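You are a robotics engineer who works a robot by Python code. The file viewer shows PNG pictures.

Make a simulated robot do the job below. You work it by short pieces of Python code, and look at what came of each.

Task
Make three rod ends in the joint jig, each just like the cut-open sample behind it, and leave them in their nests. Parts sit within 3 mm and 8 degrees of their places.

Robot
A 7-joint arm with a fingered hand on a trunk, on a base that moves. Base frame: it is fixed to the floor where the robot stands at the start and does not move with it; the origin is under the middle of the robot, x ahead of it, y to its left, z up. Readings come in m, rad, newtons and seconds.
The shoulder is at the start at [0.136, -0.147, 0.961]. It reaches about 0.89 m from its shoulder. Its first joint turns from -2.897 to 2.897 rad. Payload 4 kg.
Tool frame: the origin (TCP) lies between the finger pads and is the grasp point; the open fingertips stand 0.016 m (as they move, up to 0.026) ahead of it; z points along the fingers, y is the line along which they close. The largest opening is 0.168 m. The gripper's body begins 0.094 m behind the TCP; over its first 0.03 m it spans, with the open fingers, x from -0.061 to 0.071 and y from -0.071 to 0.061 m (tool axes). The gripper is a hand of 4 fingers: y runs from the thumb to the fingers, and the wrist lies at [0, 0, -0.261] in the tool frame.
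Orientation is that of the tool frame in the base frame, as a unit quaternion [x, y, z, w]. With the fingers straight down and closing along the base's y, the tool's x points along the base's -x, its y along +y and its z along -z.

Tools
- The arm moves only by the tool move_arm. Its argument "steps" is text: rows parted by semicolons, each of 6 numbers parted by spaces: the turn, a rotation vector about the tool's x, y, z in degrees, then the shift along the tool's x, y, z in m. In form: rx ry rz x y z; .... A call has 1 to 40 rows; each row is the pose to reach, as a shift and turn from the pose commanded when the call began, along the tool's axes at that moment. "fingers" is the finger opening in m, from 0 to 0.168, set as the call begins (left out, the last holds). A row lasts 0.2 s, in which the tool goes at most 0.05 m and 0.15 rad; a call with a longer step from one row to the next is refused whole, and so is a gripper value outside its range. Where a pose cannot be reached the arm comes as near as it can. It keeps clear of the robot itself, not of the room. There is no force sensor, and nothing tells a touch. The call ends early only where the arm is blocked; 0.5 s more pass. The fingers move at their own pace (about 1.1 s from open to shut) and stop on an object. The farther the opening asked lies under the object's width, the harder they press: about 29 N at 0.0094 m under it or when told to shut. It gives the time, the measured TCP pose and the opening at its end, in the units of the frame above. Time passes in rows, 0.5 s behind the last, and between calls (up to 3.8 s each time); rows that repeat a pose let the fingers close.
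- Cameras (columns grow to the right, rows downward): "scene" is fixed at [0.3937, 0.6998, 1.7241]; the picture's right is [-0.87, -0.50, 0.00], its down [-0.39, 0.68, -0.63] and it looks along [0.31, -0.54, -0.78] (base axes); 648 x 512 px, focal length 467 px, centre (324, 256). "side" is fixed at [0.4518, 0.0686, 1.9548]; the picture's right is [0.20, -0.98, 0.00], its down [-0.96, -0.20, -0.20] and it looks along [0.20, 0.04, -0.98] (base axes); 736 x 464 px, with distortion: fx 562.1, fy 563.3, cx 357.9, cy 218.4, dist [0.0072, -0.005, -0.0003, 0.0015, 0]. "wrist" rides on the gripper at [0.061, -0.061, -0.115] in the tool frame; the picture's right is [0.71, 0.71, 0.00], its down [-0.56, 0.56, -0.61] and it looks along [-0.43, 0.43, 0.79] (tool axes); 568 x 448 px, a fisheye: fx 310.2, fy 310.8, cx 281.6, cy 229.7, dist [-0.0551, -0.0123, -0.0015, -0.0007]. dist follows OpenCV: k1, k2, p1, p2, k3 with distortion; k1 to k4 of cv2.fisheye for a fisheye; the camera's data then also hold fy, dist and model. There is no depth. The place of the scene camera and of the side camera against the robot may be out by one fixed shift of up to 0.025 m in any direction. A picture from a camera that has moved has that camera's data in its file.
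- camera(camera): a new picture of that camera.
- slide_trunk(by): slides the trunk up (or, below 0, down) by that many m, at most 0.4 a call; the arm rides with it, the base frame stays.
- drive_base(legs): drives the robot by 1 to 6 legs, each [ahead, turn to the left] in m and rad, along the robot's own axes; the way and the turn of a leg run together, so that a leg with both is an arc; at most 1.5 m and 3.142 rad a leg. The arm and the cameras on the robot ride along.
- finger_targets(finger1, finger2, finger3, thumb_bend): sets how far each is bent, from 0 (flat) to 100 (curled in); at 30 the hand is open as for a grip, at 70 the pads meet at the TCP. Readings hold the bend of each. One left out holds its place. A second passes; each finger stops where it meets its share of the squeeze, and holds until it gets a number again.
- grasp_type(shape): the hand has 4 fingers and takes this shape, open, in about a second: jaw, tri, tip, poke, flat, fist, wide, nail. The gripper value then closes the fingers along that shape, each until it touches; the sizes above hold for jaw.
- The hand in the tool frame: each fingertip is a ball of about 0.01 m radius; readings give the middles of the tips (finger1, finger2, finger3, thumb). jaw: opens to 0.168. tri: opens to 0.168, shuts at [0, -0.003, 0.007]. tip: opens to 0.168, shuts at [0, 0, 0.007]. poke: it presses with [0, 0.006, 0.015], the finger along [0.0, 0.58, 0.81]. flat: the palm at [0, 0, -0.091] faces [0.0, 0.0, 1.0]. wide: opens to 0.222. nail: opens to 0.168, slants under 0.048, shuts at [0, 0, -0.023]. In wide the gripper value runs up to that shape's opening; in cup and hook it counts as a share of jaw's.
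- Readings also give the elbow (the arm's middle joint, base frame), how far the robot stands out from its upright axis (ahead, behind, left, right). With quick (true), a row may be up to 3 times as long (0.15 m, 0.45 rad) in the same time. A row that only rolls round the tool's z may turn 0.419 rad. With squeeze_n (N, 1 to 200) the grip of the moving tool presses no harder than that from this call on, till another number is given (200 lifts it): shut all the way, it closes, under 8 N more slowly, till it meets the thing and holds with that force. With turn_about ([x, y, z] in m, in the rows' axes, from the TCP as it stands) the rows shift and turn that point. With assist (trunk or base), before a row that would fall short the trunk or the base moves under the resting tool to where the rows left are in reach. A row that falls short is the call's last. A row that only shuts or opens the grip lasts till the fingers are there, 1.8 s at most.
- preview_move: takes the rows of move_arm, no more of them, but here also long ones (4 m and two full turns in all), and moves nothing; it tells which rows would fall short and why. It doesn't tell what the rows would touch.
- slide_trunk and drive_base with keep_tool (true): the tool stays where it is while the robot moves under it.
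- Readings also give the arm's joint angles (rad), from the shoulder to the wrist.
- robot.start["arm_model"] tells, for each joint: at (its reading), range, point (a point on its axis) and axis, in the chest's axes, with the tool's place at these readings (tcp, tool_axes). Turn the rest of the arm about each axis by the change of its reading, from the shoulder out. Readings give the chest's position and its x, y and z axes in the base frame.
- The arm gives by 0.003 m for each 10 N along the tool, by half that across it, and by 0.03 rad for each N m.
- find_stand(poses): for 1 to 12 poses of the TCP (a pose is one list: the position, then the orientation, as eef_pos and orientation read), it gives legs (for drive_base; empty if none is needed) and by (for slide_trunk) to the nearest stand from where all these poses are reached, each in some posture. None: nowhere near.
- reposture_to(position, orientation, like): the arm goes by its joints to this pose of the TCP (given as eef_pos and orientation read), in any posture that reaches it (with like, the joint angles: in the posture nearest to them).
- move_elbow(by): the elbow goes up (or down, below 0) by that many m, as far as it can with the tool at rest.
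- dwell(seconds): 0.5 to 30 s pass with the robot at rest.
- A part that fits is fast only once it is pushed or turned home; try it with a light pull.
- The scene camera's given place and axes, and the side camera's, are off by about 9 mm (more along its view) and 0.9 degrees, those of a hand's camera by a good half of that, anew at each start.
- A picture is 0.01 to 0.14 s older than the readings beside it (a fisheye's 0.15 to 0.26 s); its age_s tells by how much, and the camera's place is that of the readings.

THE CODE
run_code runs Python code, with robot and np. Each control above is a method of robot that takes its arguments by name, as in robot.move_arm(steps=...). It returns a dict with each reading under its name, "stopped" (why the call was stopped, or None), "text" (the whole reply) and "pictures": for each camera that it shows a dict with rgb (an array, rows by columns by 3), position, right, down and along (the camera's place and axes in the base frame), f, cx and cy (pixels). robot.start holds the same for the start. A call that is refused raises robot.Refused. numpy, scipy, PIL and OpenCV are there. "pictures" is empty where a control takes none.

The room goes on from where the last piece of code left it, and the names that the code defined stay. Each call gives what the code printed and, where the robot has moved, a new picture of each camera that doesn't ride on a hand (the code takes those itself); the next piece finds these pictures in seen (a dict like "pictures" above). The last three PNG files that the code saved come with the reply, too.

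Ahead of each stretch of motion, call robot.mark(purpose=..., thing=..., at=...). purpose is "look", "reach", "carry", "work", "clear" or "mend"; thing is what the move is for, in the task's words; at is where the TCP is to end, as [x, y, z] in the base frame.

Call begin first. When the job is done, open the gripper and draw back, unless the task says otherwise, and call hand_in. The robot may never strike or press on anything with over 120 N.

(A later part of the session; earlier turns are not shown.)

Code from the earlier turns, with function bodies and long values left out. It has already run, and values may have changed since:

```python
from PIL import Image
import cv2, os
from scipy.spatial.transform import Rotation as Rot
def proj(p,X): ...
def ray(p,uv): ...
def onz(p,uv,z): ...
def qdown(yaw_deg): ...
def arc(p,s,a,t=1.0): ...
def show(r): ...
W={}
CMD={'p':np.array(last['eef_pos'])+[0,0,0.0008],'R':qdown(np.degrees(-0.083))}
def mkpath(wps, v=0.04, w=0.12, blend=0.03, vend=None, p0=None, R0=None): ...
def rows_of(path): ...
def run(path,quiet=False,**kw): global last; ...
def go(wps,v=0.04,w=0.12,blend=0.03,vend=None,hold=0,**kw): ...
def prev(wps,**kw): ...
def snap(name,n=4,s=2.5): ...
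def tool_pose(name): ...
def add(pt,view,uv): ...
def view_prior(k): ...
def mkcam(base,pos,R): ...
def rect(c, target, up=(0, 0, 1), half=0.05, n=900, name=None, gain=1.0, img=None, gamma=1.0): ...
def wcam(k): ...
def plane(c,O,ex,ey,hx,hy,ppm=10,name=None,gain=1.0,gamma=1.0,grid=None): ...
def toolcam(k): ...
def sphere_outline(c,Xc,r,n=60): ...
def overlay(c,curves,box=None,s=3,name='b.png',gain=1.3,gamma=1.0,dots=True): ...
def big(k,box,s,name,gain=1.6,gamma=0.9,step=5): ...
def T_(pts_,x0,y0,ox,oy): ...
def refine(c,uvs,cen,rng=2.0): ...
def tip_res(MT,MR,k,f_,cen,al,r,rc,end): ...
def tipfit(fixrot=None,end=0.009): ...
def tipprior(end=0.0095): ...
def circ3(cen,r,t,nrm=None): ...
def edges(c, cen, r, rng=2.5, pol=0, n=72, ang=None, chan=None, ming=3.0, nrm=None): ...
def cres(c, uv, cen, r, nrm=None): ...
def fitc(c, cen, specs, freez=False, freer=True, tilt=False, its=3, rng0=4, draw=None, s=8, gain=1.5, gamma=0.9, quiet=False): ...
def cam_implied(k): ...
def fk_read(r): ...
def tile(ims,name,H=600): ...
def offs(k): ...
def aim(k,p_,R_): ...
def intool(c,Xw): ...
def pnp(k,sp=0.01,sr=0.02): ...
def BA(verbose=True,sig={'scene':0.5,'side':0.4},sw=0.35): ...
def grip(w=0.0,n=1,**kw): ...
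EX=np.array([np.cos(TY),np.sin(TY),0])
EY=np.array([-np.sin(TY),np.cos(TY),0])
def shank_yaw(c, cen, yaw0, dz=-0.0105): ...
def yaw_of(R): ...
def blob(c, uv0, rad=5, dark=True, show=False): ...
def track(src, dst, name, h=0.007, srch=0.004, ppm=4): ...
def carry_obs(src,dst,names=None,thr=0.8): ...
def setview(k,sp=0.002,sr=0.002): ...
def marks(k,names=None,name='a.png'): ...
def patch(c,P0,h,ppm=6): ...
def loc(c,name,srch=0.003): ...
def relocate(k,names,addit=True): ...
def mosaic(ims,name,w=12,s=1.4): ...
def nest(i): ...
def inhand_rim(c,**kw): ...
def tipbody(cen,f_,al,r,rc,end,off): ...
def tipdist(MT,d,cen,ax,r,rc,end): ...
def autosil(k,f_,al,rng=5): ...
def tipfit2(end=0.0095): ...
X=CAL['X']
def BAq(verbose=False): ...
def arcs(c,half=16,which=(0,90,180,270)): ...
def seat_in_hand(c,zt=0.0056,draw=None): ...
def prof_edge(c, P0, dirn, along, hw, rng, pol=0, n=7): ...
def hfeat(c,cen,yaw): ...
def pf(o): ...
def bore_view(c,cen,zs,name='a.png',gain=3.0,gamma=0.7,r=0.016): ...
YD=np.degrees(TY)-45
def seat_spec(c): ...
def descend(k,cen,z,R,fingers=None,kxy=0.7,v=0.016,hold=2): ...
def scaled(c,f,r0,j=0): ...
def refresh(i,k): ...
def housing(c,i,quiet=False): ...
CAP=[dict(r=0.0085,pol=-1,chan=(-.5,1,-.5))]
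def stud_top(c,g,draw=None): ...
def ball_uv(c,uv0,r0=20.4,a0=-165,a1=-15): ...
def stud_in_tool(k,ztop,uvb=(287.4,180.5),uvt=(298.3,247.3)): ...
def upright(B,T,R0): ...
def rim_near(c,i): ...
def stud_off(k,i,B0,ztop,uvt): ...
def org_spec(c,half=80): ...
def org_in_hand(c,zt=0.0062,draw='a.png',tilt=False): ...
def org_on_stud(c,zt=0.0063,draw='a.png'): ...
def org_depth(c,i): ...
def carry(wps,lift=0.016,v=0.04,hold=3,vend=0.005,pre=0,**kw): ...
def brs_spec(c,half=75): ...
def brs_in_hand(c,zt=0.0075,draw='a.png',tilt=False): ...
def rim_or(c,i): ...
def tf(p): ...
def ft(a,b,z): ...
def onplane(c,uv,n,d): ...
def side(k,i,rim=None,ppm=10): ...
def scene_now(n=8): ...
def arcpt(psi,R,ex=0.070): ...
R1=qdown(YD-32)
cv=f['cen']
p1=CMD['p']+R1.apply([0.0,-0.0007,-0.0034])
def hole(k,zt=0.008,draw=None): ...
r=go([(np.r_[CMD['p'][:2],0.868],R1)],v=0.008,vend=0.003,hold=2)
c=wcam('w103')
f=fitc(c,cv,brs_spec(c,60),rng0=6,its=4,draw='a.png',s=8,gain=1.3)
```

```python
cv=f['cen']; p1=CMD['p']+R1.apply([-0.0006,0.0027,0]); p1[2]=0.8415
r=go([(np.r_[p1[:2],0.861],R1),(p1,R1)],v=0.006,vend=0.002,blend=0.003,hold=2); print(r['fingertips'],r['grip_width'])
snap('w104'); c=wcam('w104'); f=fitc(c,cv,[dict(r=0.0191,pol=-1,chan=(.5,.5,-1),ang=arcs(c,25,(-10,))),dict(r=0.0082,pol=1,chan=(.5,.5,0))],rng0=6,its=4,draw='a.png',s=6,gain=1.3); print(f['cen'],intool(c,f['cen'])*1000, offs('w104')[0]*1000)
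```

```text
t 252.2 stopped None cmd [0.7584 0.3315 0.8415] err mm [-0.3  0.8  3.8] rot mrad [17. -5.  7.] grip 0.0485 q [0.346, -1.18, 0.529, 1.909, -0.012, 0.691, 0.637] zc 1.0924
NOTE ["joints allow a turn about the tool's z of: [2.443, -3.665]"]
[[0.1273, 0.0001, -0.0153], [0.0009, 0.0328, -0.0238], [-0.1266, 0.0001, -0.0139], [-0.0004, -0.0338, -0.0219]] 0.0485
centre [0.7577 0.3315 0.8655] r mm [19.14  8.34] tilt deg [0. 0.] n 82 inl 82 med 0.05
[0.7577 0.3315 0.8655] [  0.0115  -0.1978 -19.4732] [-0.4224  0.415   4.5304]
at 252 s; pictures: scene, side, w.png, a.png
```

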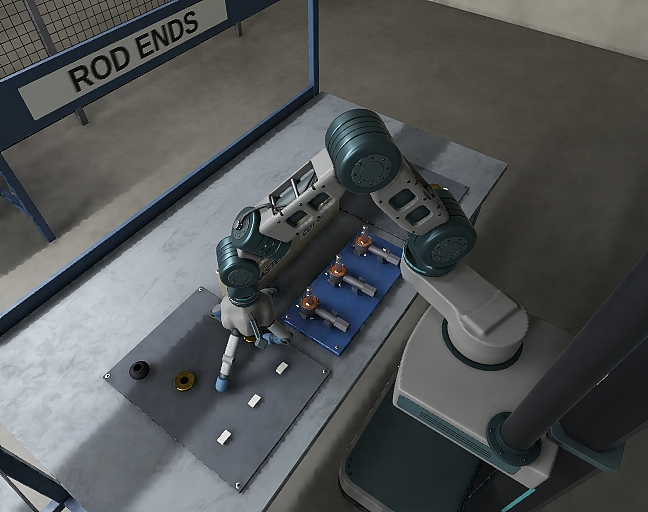

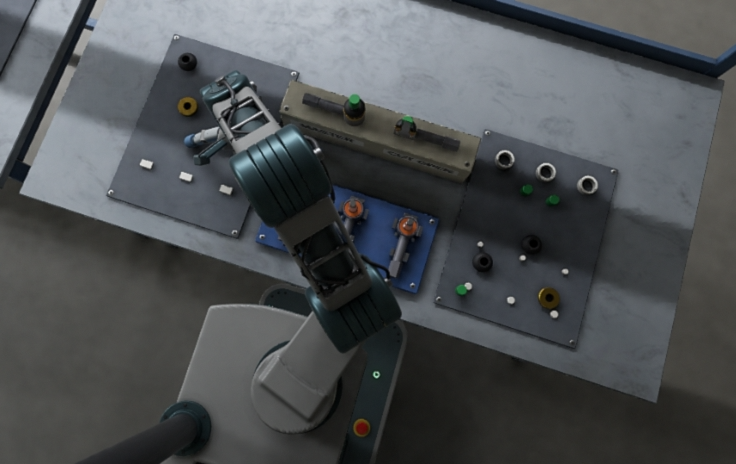

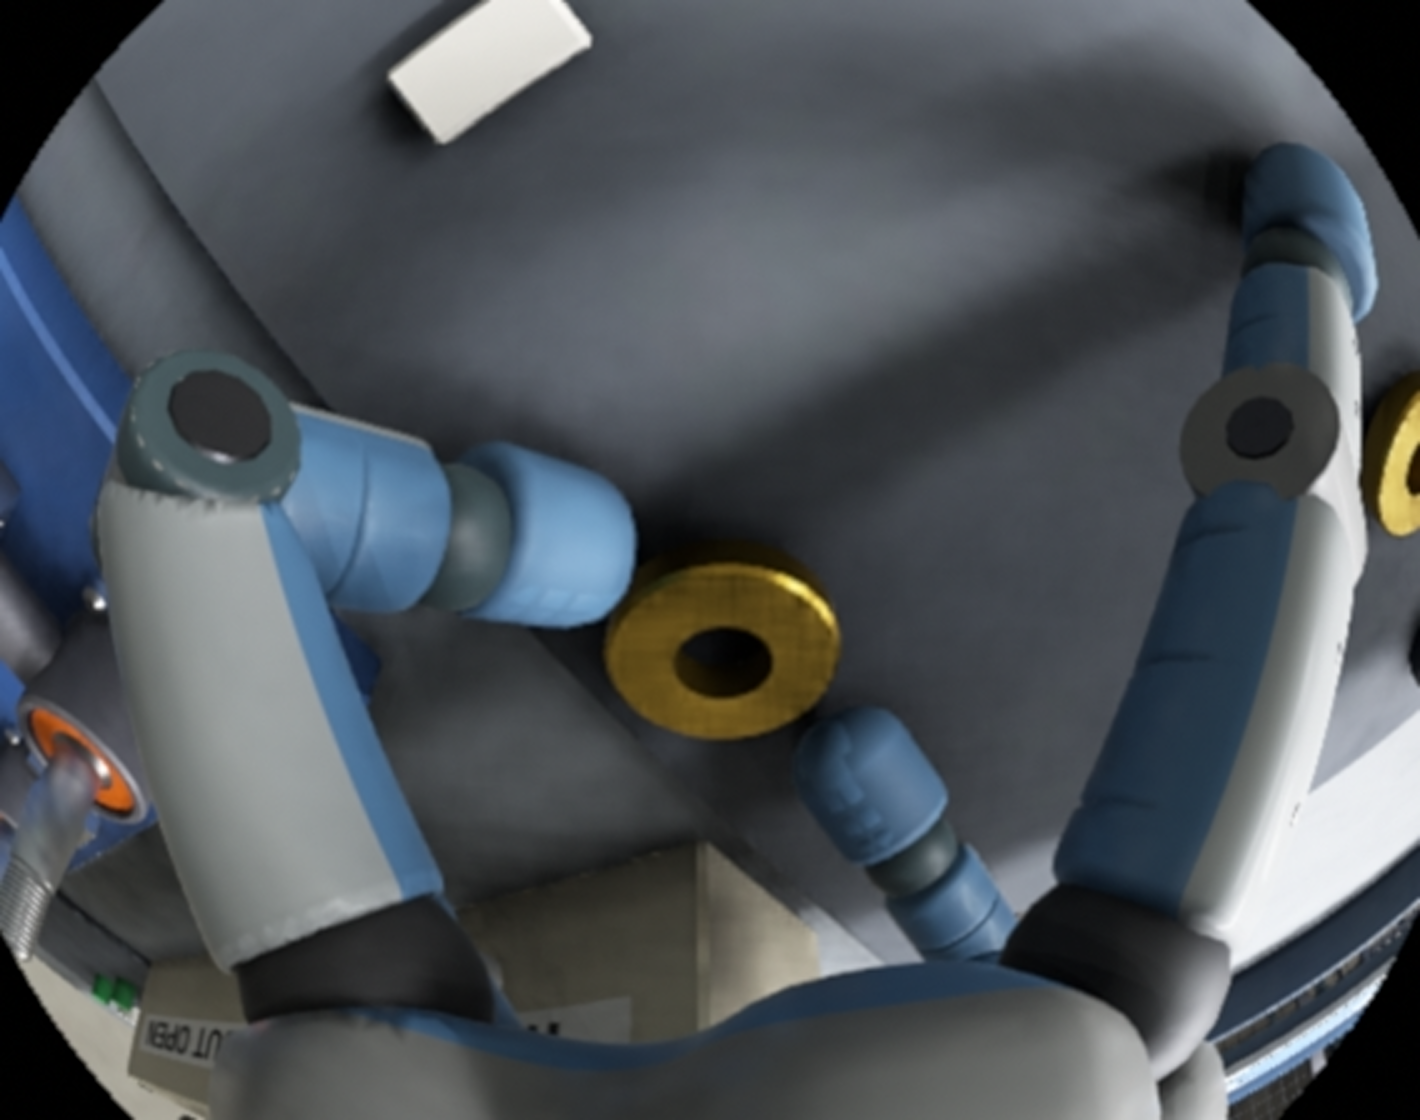

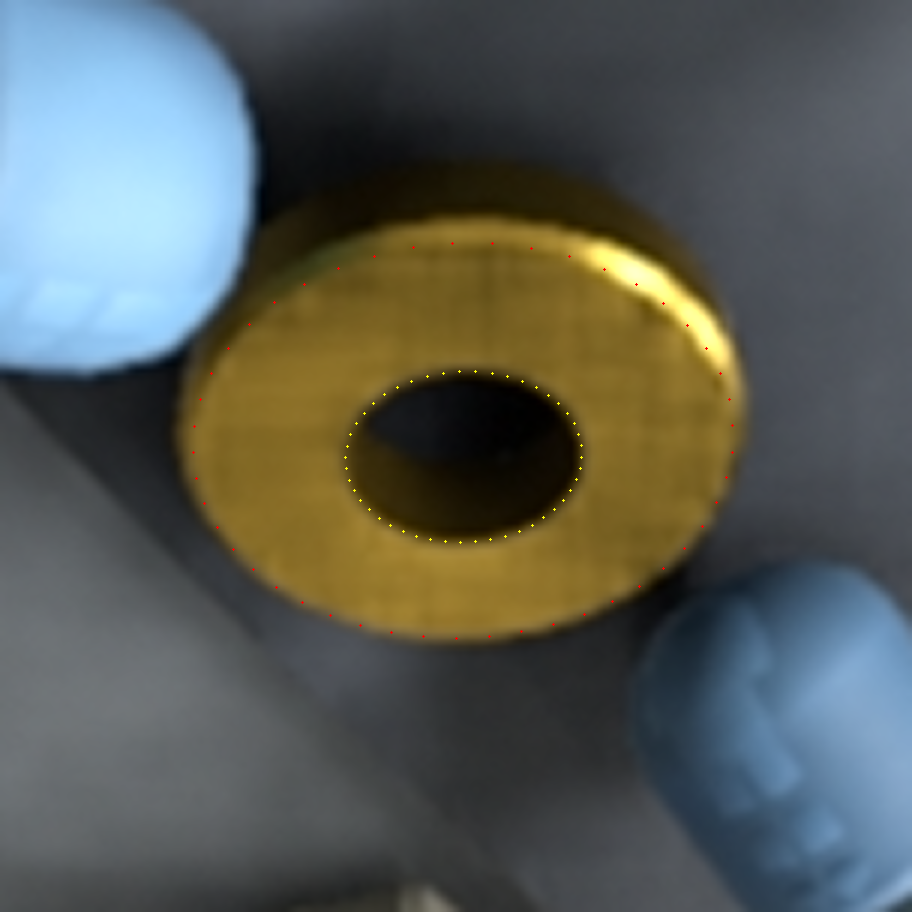

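```python
obs={'w96':[(924,14),(1035,35),(1033,90),(923,72)],'w95':[(1028,38),(1122,65),(1121,113),(1026,88)],'w97':[(488,100),(592,33),(631,85),(528,152)],'w103':[(452,90),(578,7),(624,67),(497,149)],'w87':[(1128,284),(1184,297),(1178,334),(1121,322)]}
P4=[]
for j in range(4):
    A=np.zeros((3,3)); b=np.zeros(3)
    for k,v in obs.items():
        c=wcam(k); D=np.atleast_2d(ray(c,np.atleast_2d(np.array(v[j])/2.5-.3)))[0]; D=D/np.linalg.norm(D); M=np.eye(3)-np.outer(D,D); A+=M; b+=M@c['position']
    p=np.linalg.solve(A,b); P4.append(p); print(tf(p),[np.linalg.norm(proj(wcam(k),p)[0]-(np.array(v[j])/2.5-.3)).round(1) for k,v in obs.items()])
WB1=np.mean(P4,0); print(WB1,tf(WB1))
c=wcam('w87'); 
for q in((1307,350),(1404,383)): print(tf(onz(c,np.array(q)/2.5-.3,WB1[2])), onz(c,np.array(q)/2.5-.3,WB1[2]))
print(tf(np.array([0.8146,0.4852,0.8655])),tf(cv))
cs=scene_now(); big(cs,(205,350,300,455),9,'a.png',gain=1.3);
```

```text
[[-0.0423  0.1337  0.8611]] [np.float64(2.8), np.float64(1.1), np.float64(1.1), np.float64(0.6), np.float64(0.5)]
[[-0.0422  0.1574  0.8623]] [np.float64(3.0), np.float64(1.0), np.float64(1.1), np.float64(1.9), np.float64(0.5)]
[[-0.029   0.1573  0.8633]] [np.float64(2.5), np.float64(1.5), np.float64(1.3), np.float64(1.5), np.float64(0.3)]
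[[-0.0288  0.1337  0.8613]] [np.float64(3.0), np.float64(1.6), np.float64(1.2), np.float64(0.3), np.float64(0.6)]
[0.6626 0.3665 0.862 ] [[-0.0355  0.1455  0.862 ]]
[[-0.0353  0.2286  0.862 ]] [[0.6717 0.4491 0.862 ]]
[[-0.0364  0.312   0.862 ]] [[0.6796 0.5321 0.862 ]]
[[0.1028 0.2799 0.8655]] [[0.0625 0.1211 0.8655]]
at 252 s; pictures: a.png
```

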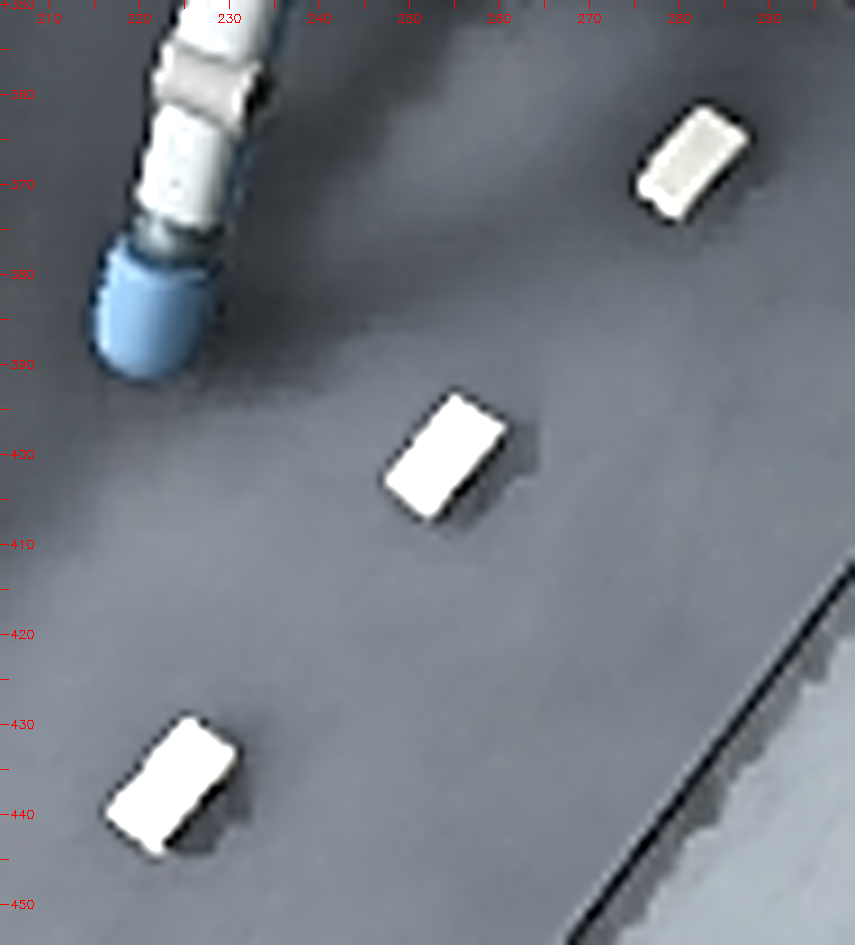

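```python
import inspect
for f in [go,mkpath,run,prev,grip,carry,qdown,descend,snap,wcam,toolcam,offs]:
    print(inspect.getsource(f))
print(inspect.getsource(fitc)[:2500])
print(CAP); print({k:np.round(v,4) for k,v in X.items()})
print(YD, R1.as_quat(), cv)
```

```text
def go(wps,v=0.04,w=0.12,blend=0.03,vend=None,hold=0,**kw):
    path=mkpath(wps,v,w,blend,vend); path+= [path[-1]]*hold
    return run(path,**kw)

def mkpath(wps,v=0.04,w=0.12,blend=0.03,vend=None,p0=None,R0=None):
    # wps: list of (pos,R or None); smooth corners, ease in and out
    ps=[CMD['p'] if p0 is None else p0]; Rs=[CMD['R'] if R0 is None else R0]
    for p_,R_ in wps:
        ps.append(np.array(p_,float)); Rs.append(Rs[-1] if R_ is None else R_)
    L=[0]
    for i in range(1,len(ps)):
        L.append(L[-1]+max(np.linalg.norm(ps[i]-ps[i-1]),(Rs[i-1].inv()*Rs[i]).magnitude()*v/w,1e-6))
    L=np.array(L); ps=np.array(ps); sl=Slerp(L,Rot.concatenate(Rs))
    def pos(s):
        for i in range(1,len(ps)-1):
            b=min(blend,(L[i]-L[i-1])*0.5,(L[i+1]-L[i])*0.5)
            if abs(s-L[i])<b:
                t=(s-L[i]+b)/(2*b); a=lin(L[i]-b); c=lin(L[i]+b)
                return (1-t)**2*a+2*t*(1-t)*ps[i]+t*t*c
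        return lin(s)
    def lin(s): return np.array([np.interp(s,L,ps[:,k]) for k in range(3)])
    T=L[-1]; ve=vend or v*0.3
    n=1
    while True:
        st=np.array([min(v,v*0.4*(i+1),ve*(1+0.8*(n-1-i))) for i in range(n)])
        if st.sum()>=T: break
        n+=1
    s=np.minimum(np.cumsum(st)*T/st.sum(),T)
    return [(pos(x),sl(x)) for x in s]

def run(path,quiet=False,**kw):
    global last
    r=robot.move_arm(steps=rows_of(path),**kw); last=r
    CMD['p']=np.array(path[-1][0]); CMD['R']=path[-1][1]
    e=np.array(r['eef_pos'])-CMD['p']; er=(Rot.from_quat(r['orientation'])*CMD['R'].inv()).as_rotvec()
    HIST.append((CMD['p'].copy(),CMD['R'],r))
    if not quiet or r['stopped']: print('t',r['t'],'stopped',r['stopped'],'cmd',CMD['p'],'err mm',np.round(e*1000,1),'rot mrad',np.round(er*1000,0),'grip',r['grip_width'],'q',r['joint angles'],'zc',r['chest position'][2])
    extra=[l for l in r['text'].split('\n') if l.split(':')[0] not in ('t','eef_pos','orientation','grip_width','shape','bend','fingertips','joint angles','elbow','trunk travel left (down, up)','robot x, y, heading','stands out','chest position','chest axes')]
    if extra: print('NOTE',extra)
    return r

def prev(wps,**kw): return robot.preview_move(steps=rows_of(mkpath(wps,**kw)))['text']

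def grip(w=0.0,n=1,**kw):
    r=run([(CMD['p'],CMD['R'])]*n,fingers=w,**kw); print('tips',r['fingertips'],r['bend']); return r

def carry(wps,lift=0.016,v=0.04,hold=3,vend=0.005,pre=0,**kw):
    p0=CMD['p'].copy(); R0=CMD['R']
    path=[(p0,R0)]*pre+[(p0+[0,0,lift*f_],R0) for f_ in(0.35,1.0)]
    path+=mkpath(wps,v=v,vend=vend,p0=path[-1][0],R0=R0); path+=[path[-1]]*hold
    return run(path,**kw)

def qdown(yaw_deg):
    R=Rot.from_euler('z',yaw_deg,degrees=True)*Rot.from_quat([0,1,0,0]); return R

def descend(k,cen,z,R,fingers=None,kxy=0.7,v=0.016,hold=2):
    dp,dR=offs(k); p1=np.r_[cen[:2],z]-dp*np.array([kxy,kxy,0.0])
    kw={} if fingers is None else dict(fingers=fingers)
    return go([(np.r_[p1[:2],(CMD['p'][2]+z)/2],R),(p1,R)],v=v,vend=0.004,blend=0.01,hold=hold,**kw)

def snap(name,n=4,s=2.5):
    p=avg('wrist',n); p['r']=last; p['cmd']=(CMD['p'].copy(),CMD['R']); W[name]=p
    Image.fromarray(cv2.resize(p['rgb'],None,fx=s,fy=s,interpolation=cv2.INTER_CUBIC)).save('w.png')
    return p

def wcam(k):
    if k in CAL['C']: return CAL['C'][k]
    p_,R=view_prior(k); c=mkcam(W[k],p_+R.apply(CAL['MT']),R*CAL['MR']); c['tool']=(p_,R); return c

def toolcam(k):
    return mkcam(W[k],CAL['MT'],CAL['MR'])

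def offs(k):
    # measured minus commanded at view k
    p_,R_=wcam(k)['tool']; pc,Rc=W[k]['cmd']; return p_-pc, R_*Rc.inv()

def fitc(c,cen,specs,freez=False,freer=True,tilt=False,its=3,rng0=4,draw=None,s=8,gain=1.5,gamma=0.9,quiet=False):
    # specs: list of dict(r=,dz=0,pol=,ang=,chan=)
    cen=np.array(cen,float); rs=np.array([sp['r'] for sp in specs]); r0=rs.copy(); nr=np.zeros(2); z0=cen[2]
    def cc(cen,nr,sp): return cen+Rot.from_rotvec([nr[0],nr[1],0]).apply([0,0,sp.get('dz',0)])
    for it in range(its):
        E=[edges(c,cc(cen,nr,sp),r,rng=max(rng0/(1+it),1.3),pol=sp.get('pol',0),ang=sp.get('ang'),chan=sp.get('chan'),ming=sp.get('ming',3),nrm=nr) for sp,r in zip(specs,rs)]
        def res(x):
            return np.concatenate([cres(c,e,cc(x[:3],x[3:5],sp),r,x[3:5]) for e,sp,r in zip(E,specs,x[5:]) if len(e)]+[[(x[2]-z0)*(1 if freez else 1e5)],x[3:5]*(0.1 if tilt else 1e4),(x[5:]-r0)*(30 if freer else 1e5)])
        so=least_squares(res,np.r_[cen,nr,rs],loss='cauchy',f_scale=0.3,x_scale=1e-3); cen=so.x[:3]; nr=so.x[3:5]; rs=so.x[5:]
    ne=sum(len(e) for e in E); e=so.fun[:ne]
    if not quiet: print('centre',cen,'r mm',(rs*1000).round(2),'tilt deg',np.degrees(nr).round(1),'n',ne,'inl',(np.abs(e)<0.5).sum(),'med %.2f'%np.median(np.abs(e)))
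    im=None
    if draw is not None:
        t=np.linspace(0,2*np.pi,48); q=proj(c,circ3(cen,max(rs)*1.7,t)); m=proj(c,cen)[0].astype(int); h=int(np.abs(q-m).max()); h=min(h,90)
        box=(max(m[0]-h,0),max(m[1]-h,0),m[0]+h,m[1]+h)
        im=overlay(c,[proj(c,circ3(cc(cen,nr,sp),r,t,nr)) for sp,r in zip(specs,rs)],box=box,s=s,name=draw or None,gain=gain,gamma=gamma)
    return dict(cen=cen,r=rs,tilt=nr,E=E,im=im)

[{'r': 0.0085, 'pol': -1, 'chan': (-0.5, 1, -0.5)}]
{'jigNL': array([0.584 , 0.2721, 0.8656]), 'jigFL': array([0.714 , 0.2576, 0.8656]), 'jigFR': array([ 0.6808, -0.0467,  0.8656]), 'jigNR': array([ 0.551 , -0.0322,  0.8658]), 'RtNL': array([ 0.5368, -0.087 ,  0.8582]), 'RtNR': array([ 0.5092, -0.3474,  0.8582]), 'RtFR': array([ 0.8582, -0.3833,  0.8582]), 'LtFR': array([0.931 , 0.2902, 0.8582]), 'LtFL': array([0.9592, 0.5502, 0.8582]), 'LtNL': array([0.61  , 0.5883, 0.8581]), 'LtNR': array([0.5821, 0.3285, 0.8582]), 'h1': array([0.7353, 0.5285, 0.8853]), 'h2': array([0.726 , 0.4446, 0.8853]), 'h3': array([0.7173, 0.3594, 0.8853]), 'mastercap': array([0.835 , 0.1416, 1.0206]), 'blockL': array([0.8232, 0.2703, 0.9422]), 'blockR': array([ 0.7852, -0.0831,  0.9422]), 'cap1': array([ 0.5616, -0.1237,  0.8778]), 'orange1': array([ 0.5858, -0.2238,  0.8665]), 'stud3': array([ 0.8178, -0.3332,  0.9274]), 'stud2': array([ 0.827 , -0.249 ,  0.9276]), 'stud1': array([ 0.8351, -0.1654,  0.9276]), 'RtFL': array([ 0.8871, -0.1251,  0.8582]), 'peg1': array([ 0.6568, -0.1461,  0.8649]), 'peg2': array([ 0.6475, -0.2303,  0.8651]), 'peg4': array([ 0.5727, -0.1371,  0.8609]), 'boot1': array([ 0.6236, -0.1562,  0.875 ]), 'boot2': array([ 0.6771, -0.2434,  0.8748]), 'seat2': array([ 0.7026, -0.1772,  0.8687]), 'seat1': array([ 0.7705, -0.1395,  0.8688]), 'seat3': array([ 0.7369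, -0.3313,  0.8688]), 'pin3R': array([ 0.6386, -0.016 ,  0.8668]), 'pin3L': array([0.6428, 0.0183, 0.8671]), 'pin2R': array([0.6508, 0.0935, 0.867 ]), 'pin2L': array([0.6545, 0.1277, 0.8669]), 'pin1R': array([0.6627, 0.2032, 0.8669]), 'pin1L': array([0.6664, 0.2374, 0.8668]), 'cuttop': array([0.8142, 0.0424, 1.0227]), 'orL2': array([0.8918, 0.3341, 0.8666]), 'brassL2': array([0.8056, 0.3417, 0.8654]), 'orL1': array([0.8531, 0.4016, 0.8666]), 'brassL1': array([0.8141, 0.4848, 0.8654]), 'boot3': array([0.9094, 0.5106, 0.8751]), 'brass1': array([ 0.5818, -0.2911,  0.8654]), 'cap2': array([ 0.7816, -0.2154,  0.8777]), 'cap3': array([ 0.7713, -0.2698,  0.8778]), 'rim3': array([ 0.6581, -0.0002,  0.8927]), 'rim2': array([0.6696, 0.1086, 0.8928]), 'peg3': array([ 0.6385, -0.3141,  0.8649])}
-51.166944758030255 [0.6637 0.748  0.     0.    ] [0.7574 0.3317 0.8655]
at 252 s; pictures: none, as the robot has not moved
```

```python
snap('w105'); c=wcam('w105')
cs=scene_now()
WB={1:np.array([0.6626,0.3665,0.862]),2:np.array([0.6717,0.4491,0.862]),3:np.array([0.6796,0.5321,0.862])}
overlay(cs,[proj(cs,np.array(list(WB.values()))),proj(cs,cv)],box=(120,100,480,400),s=3,name='a.png')
overlay(c,[proj(c,np.array(list(WB.values()))),proj(c,cv)],s=2,name='b.png')
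```

```text
at 252 s; pictures: w.png, a.png, b.png
```

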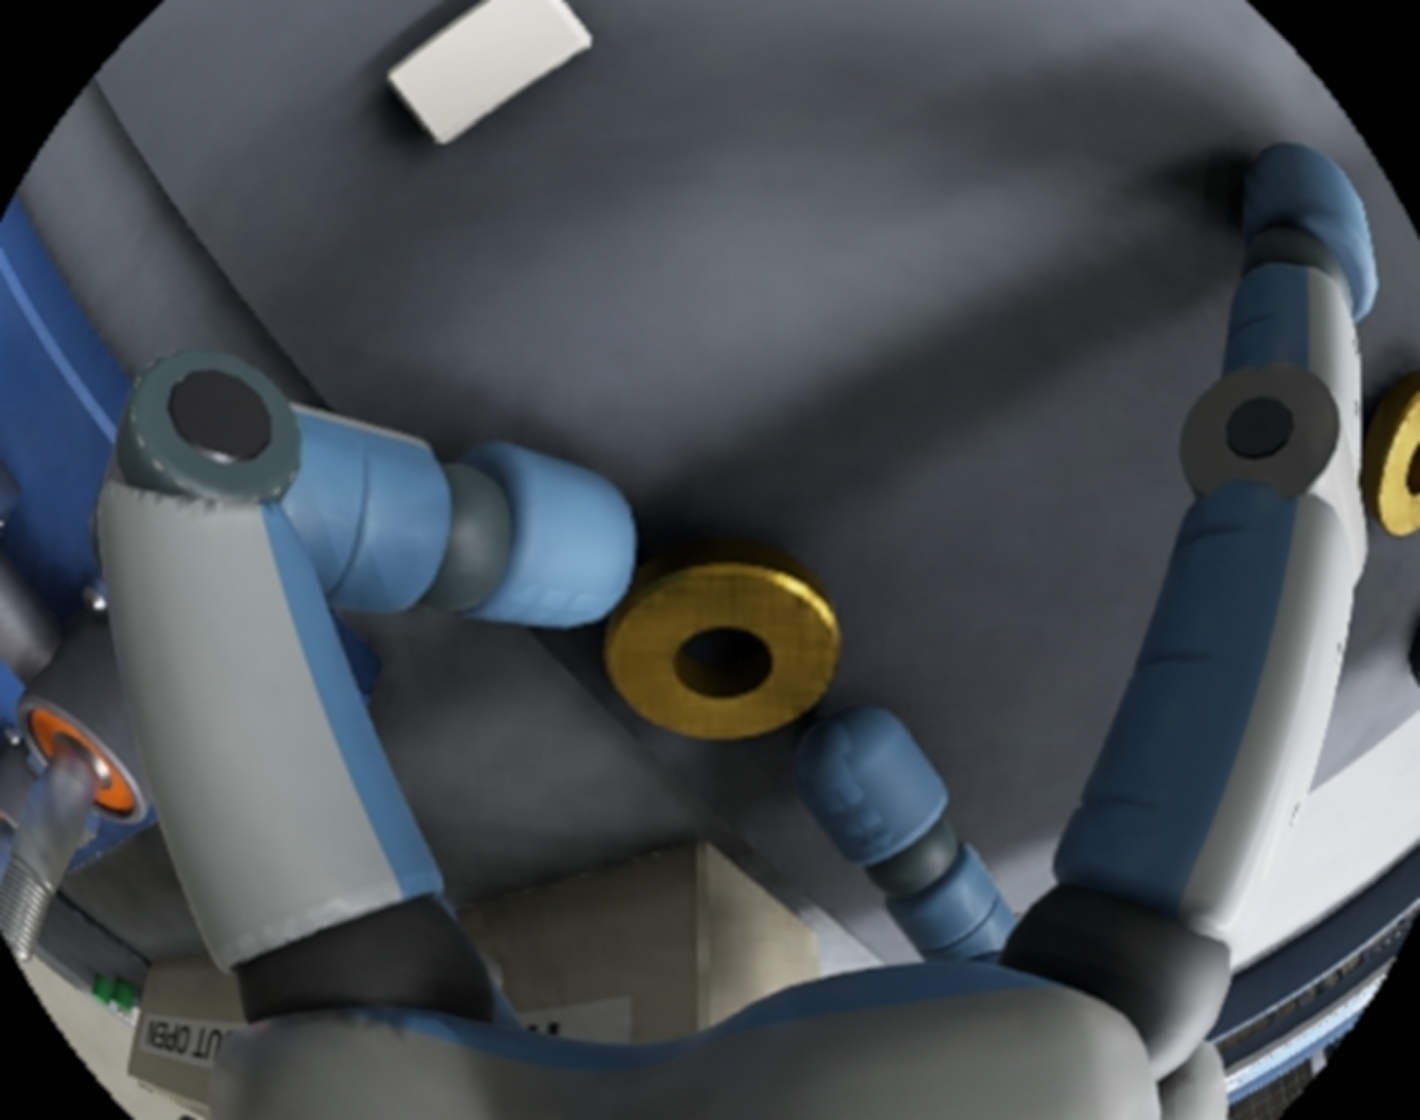

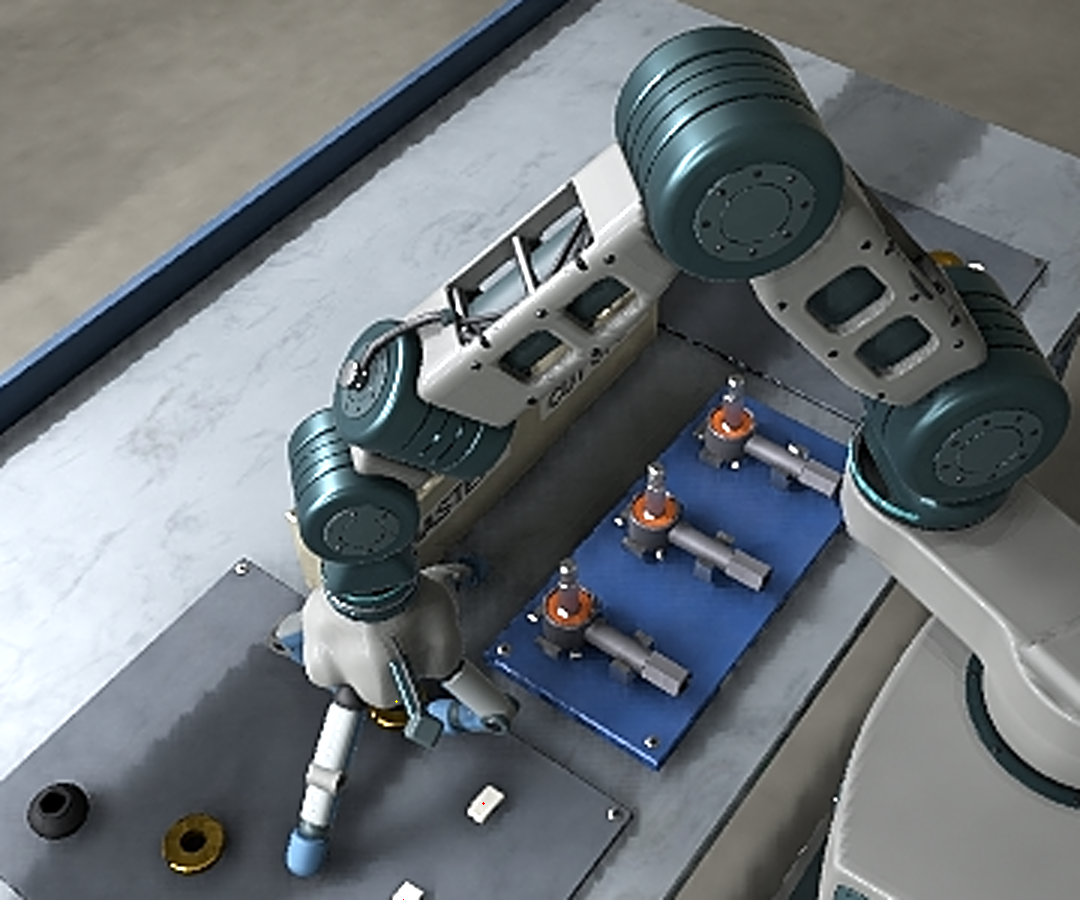

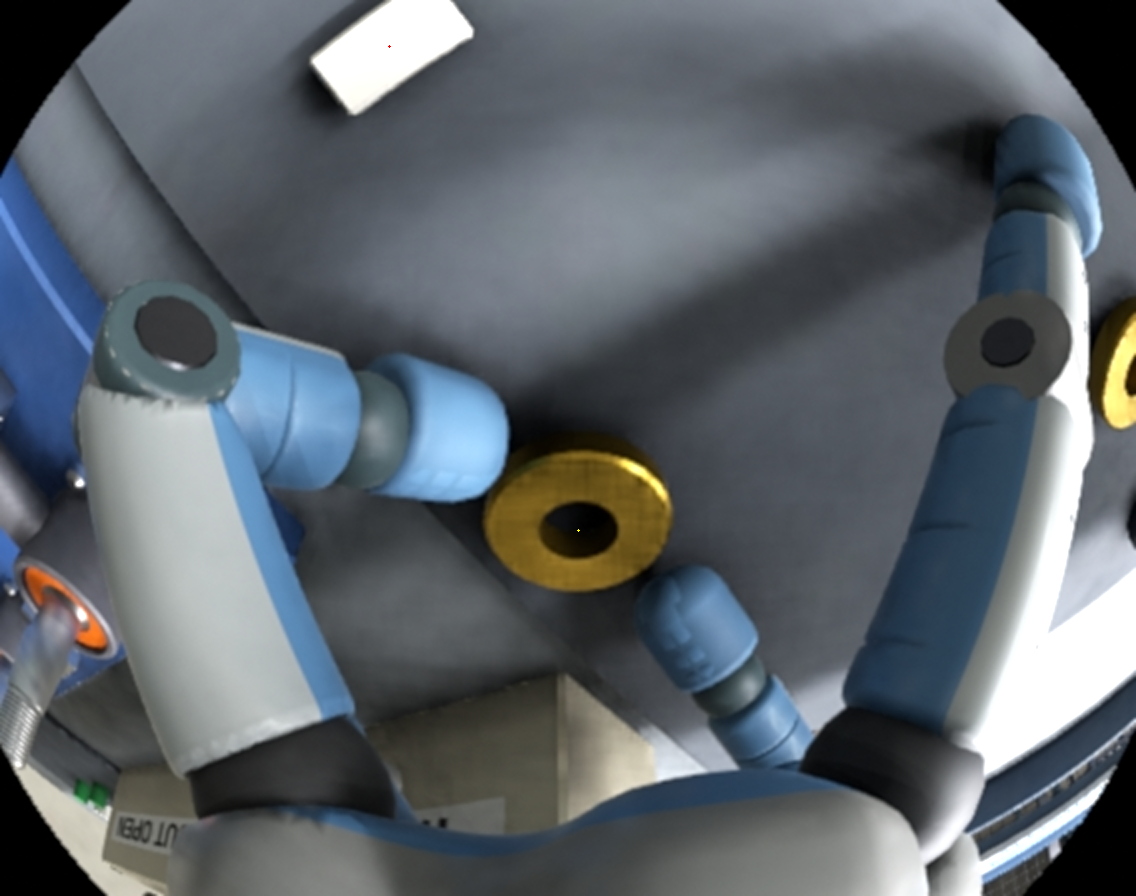

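```python
robot.mark(purpose="mend",thing="brass cover",at=[0.7577,0.3315,0.900])
go([([0.7577,0.3315,0.902],R1)],v=0.03,vend=0.012)
r=robot.grasp_type(shape='jaw'); last=r; print(r['eef_pos'],r['grip_width'],r['fingertips'])
r=run([(CMD['p'],CMD['R'])]*2,fingers=0.052,squeeze_n=7)
print(r['fingertips'])
snap('w106'); c=wcam('w106')
f=fitc(c,cv,brs_spec(c),rng0=5,its=4,draw='a.png'); print(offs('w106')[0])
```

```text
t 253.6 stopped None cmd [0.7577 0.3315 0.902 ] err mm [-0.7 -0.4  0. ] rot mrad [ 1. -1.  4.] grip 0.0485 q [0.326, -1.169, 0.387, 1.89, 0.002, 0.86, 0.637] zc 1.0923
NOTE ["joints allow a turn about the tool's z of: [2.443, -3.665]"]
[0.7569, 0.3312, 0.9017] 0.165 [[0.095, -0.0005, 0.0064], [-0.0001, 0.0919, 0.007], [-0.0948, 0.0008, 0.0069], [-0.0003, -0.09, 0.007]]
t 256.9 stopped None cmd [0.7577 0.3315 0.902 ] err mm [-0.8 -0.3 -0.3] rot mrad [ 1. -1.  4.] grip 0.0529 q [0.325, -1.169, 0.389, 1.89, 0.002, 0.86, 0.637] zc 1.0924
NOTE ["joints allow a turn about the tool's z of: [2.443, -3.665]"]
[[0.0348, -0.0008, 0.0072], [-0.0006, 0.0356, 0.0074], [-0.0345, -0.0002, 0.007], [-0.0006, -0.0358, 0.0058]]
centre [0.7573 0.3314 0.8655] r mm [19.03  8.23] tilt deg [-0.  0.] n 102 inl 97 med 0.16
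[-0.001  -0.0003  0.0002]
at 257 s; pictures: scene, side, w.png, a.png
```

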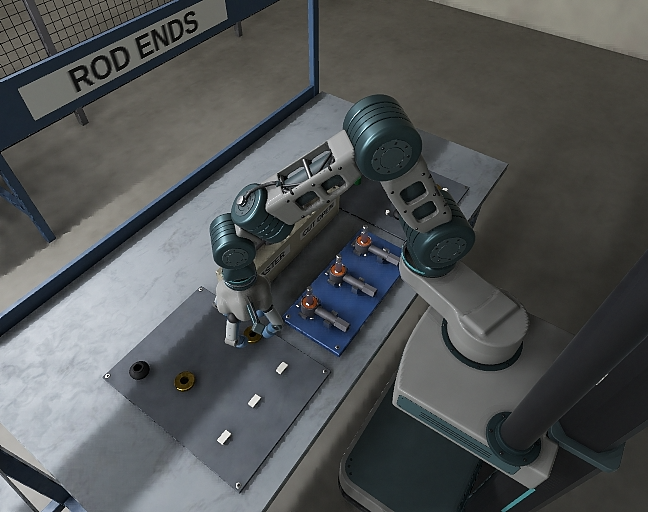

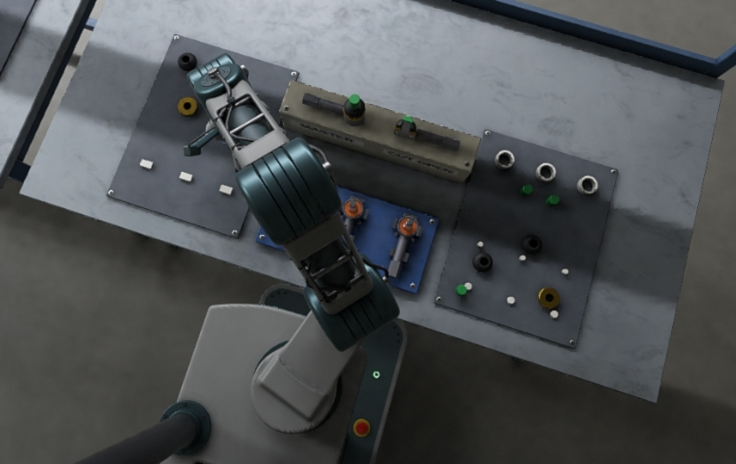

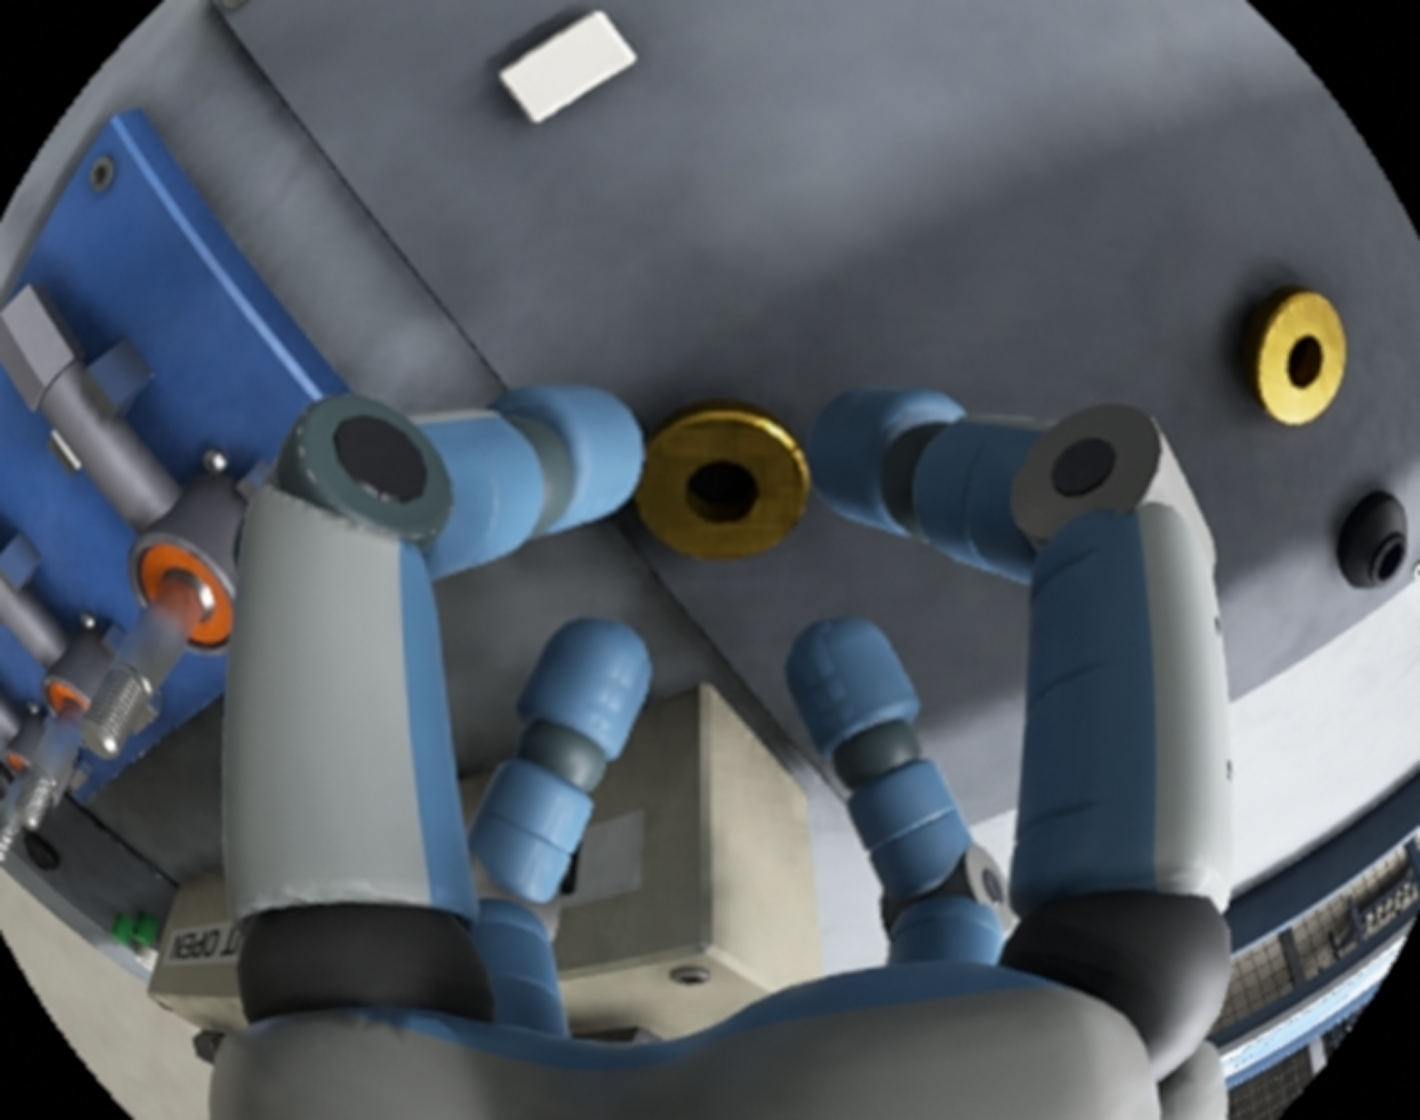

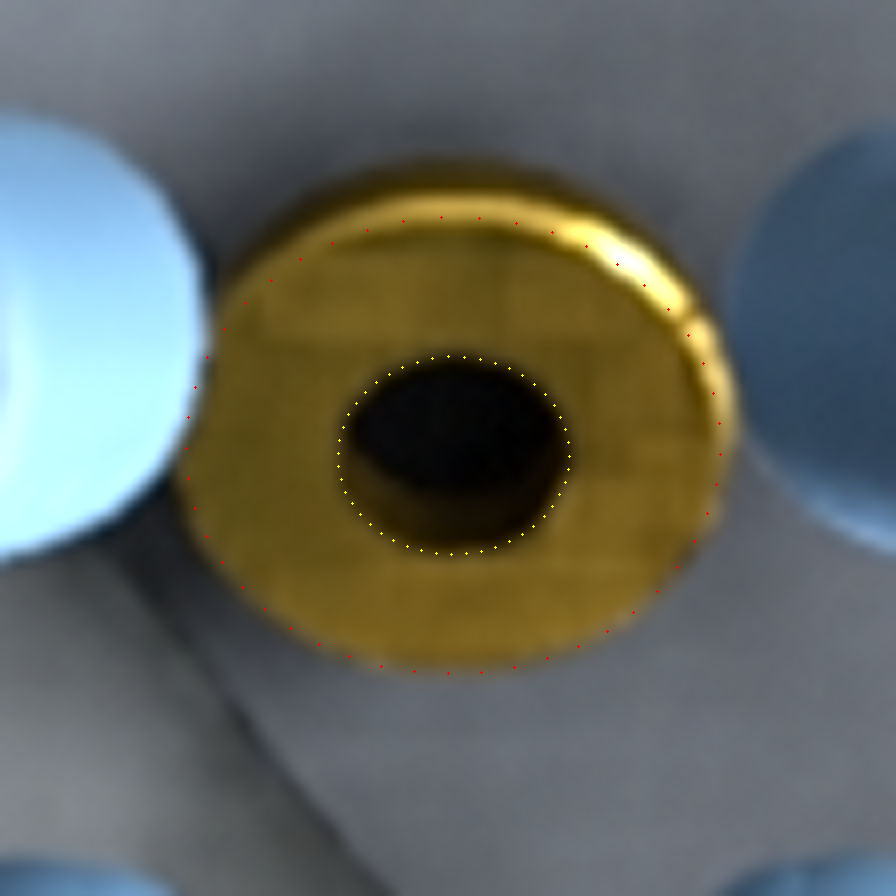

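```python
cv=f['cen'].copy()
def blockfit(c,g,z=0.862,thr=170):
    im=c['rgbf'].mean(2); m=(im>thr).astype(np.uint8); n,lab=cv2.connectedComponents(m); q=proj(c,g)[0].astype(int)
    l=lab[q[1],q[0]]; ys,xs=np.nonzero(lab==l); P_=np.array([onz(c,(x,y),z) for x,y in zip(xs,ys)]).reshape(-1,3)
    T=tf(P_); lo=np.percentile(T,0.5,axis=0); hi=np.percentile(T,99.5,axis=0); print('extent mm',((hi-lo)*1000).round(1)); m=(lo+hi)/2
    return ft(m[0],m[1],z)
for k in('w106','w105'):
    print(k,blockfit(wcam(k),WB[1]))
print(blockfit(cs,WB[1]))
big('w106',(185,0,270,60),12,'a.png',gain=1.0)
```

```text
extent mm [13.4 23.3  0. ]
w106 [0.6627 0.3665 0.862 ]
extent mm [13.1 23.1  0. ]
w105 [0.6622 0.3668 0.862 ]
extent mm [11.5 23.8  0. ]
[0.6618 0.3665 0.862 ]
at 257 s; pictures: a.png
```

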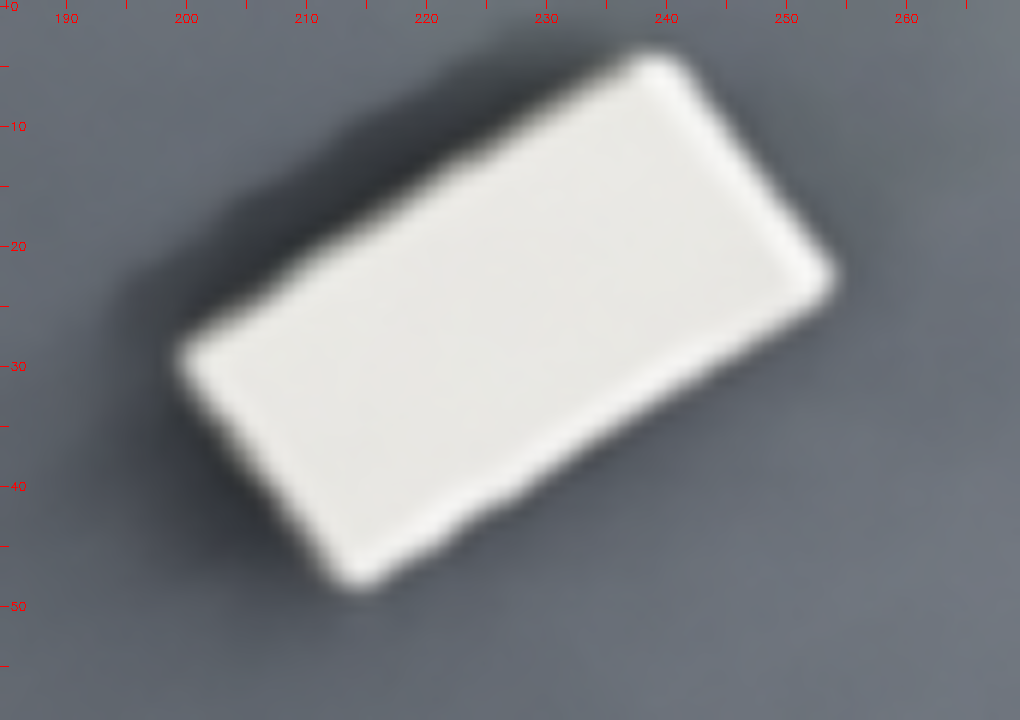

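```python
ks=[k for k in W if k[0]=='w' and k[1:].isdigit() and 84<=int(k[1:])<=103]
tiles=[]
for k in ks:
    im=np.clip(W[k]['rgbf']*1.3,0,255).astype(np.uint8); im=cv2.resize(im,(284,224)); cv2.putText(im,k,(5,20),0,0.7,(255,255,0),2); tiles.append(im)
while len(tiles)%5: tiles.append(np.zeros_like(tiles[0]))
Image.fromarray(np.vstack([np.hstack(tiles[i:i+5]) for i in range(0,len(tiles),5)])).save('a.png')
```

```text
at 257 s; pictures: a.png
```

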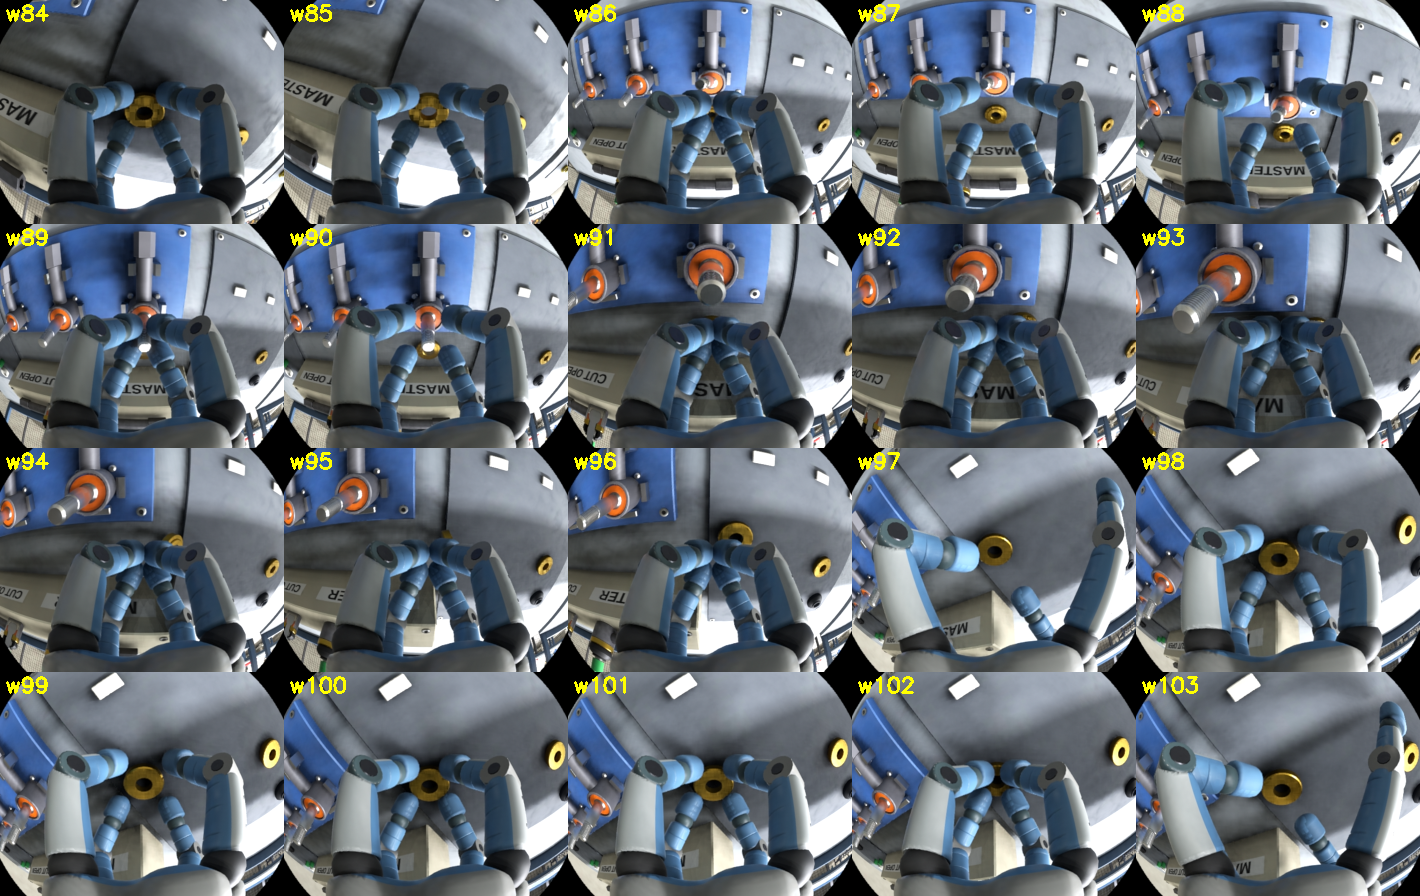

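```python
c=wcam('w87'); g=onz(c,((995-852)*2,115*2),0.8605); print(g)
a=plane(c,np.ravel(g),-EY,EX,0.026,0.026,ppm=16,gain=1.6,grid=0.005)
c=wcam('w88'); g2=onz(c,((1283-1136)*2,131*2),0.8605); print(g2)
b=plane(c,np.ravel(g),-EY,EX,0.026,0.026,ppm=16,gain=1.6,grid=0.005)
Image.fromarray(np.hstack([a,b])).save('a.png')
```

```text
[[0.7603 0.2112 0.8605]]
[[0.7493 0.2085 0.8605]]
at 257 s; pictures: a.png
```

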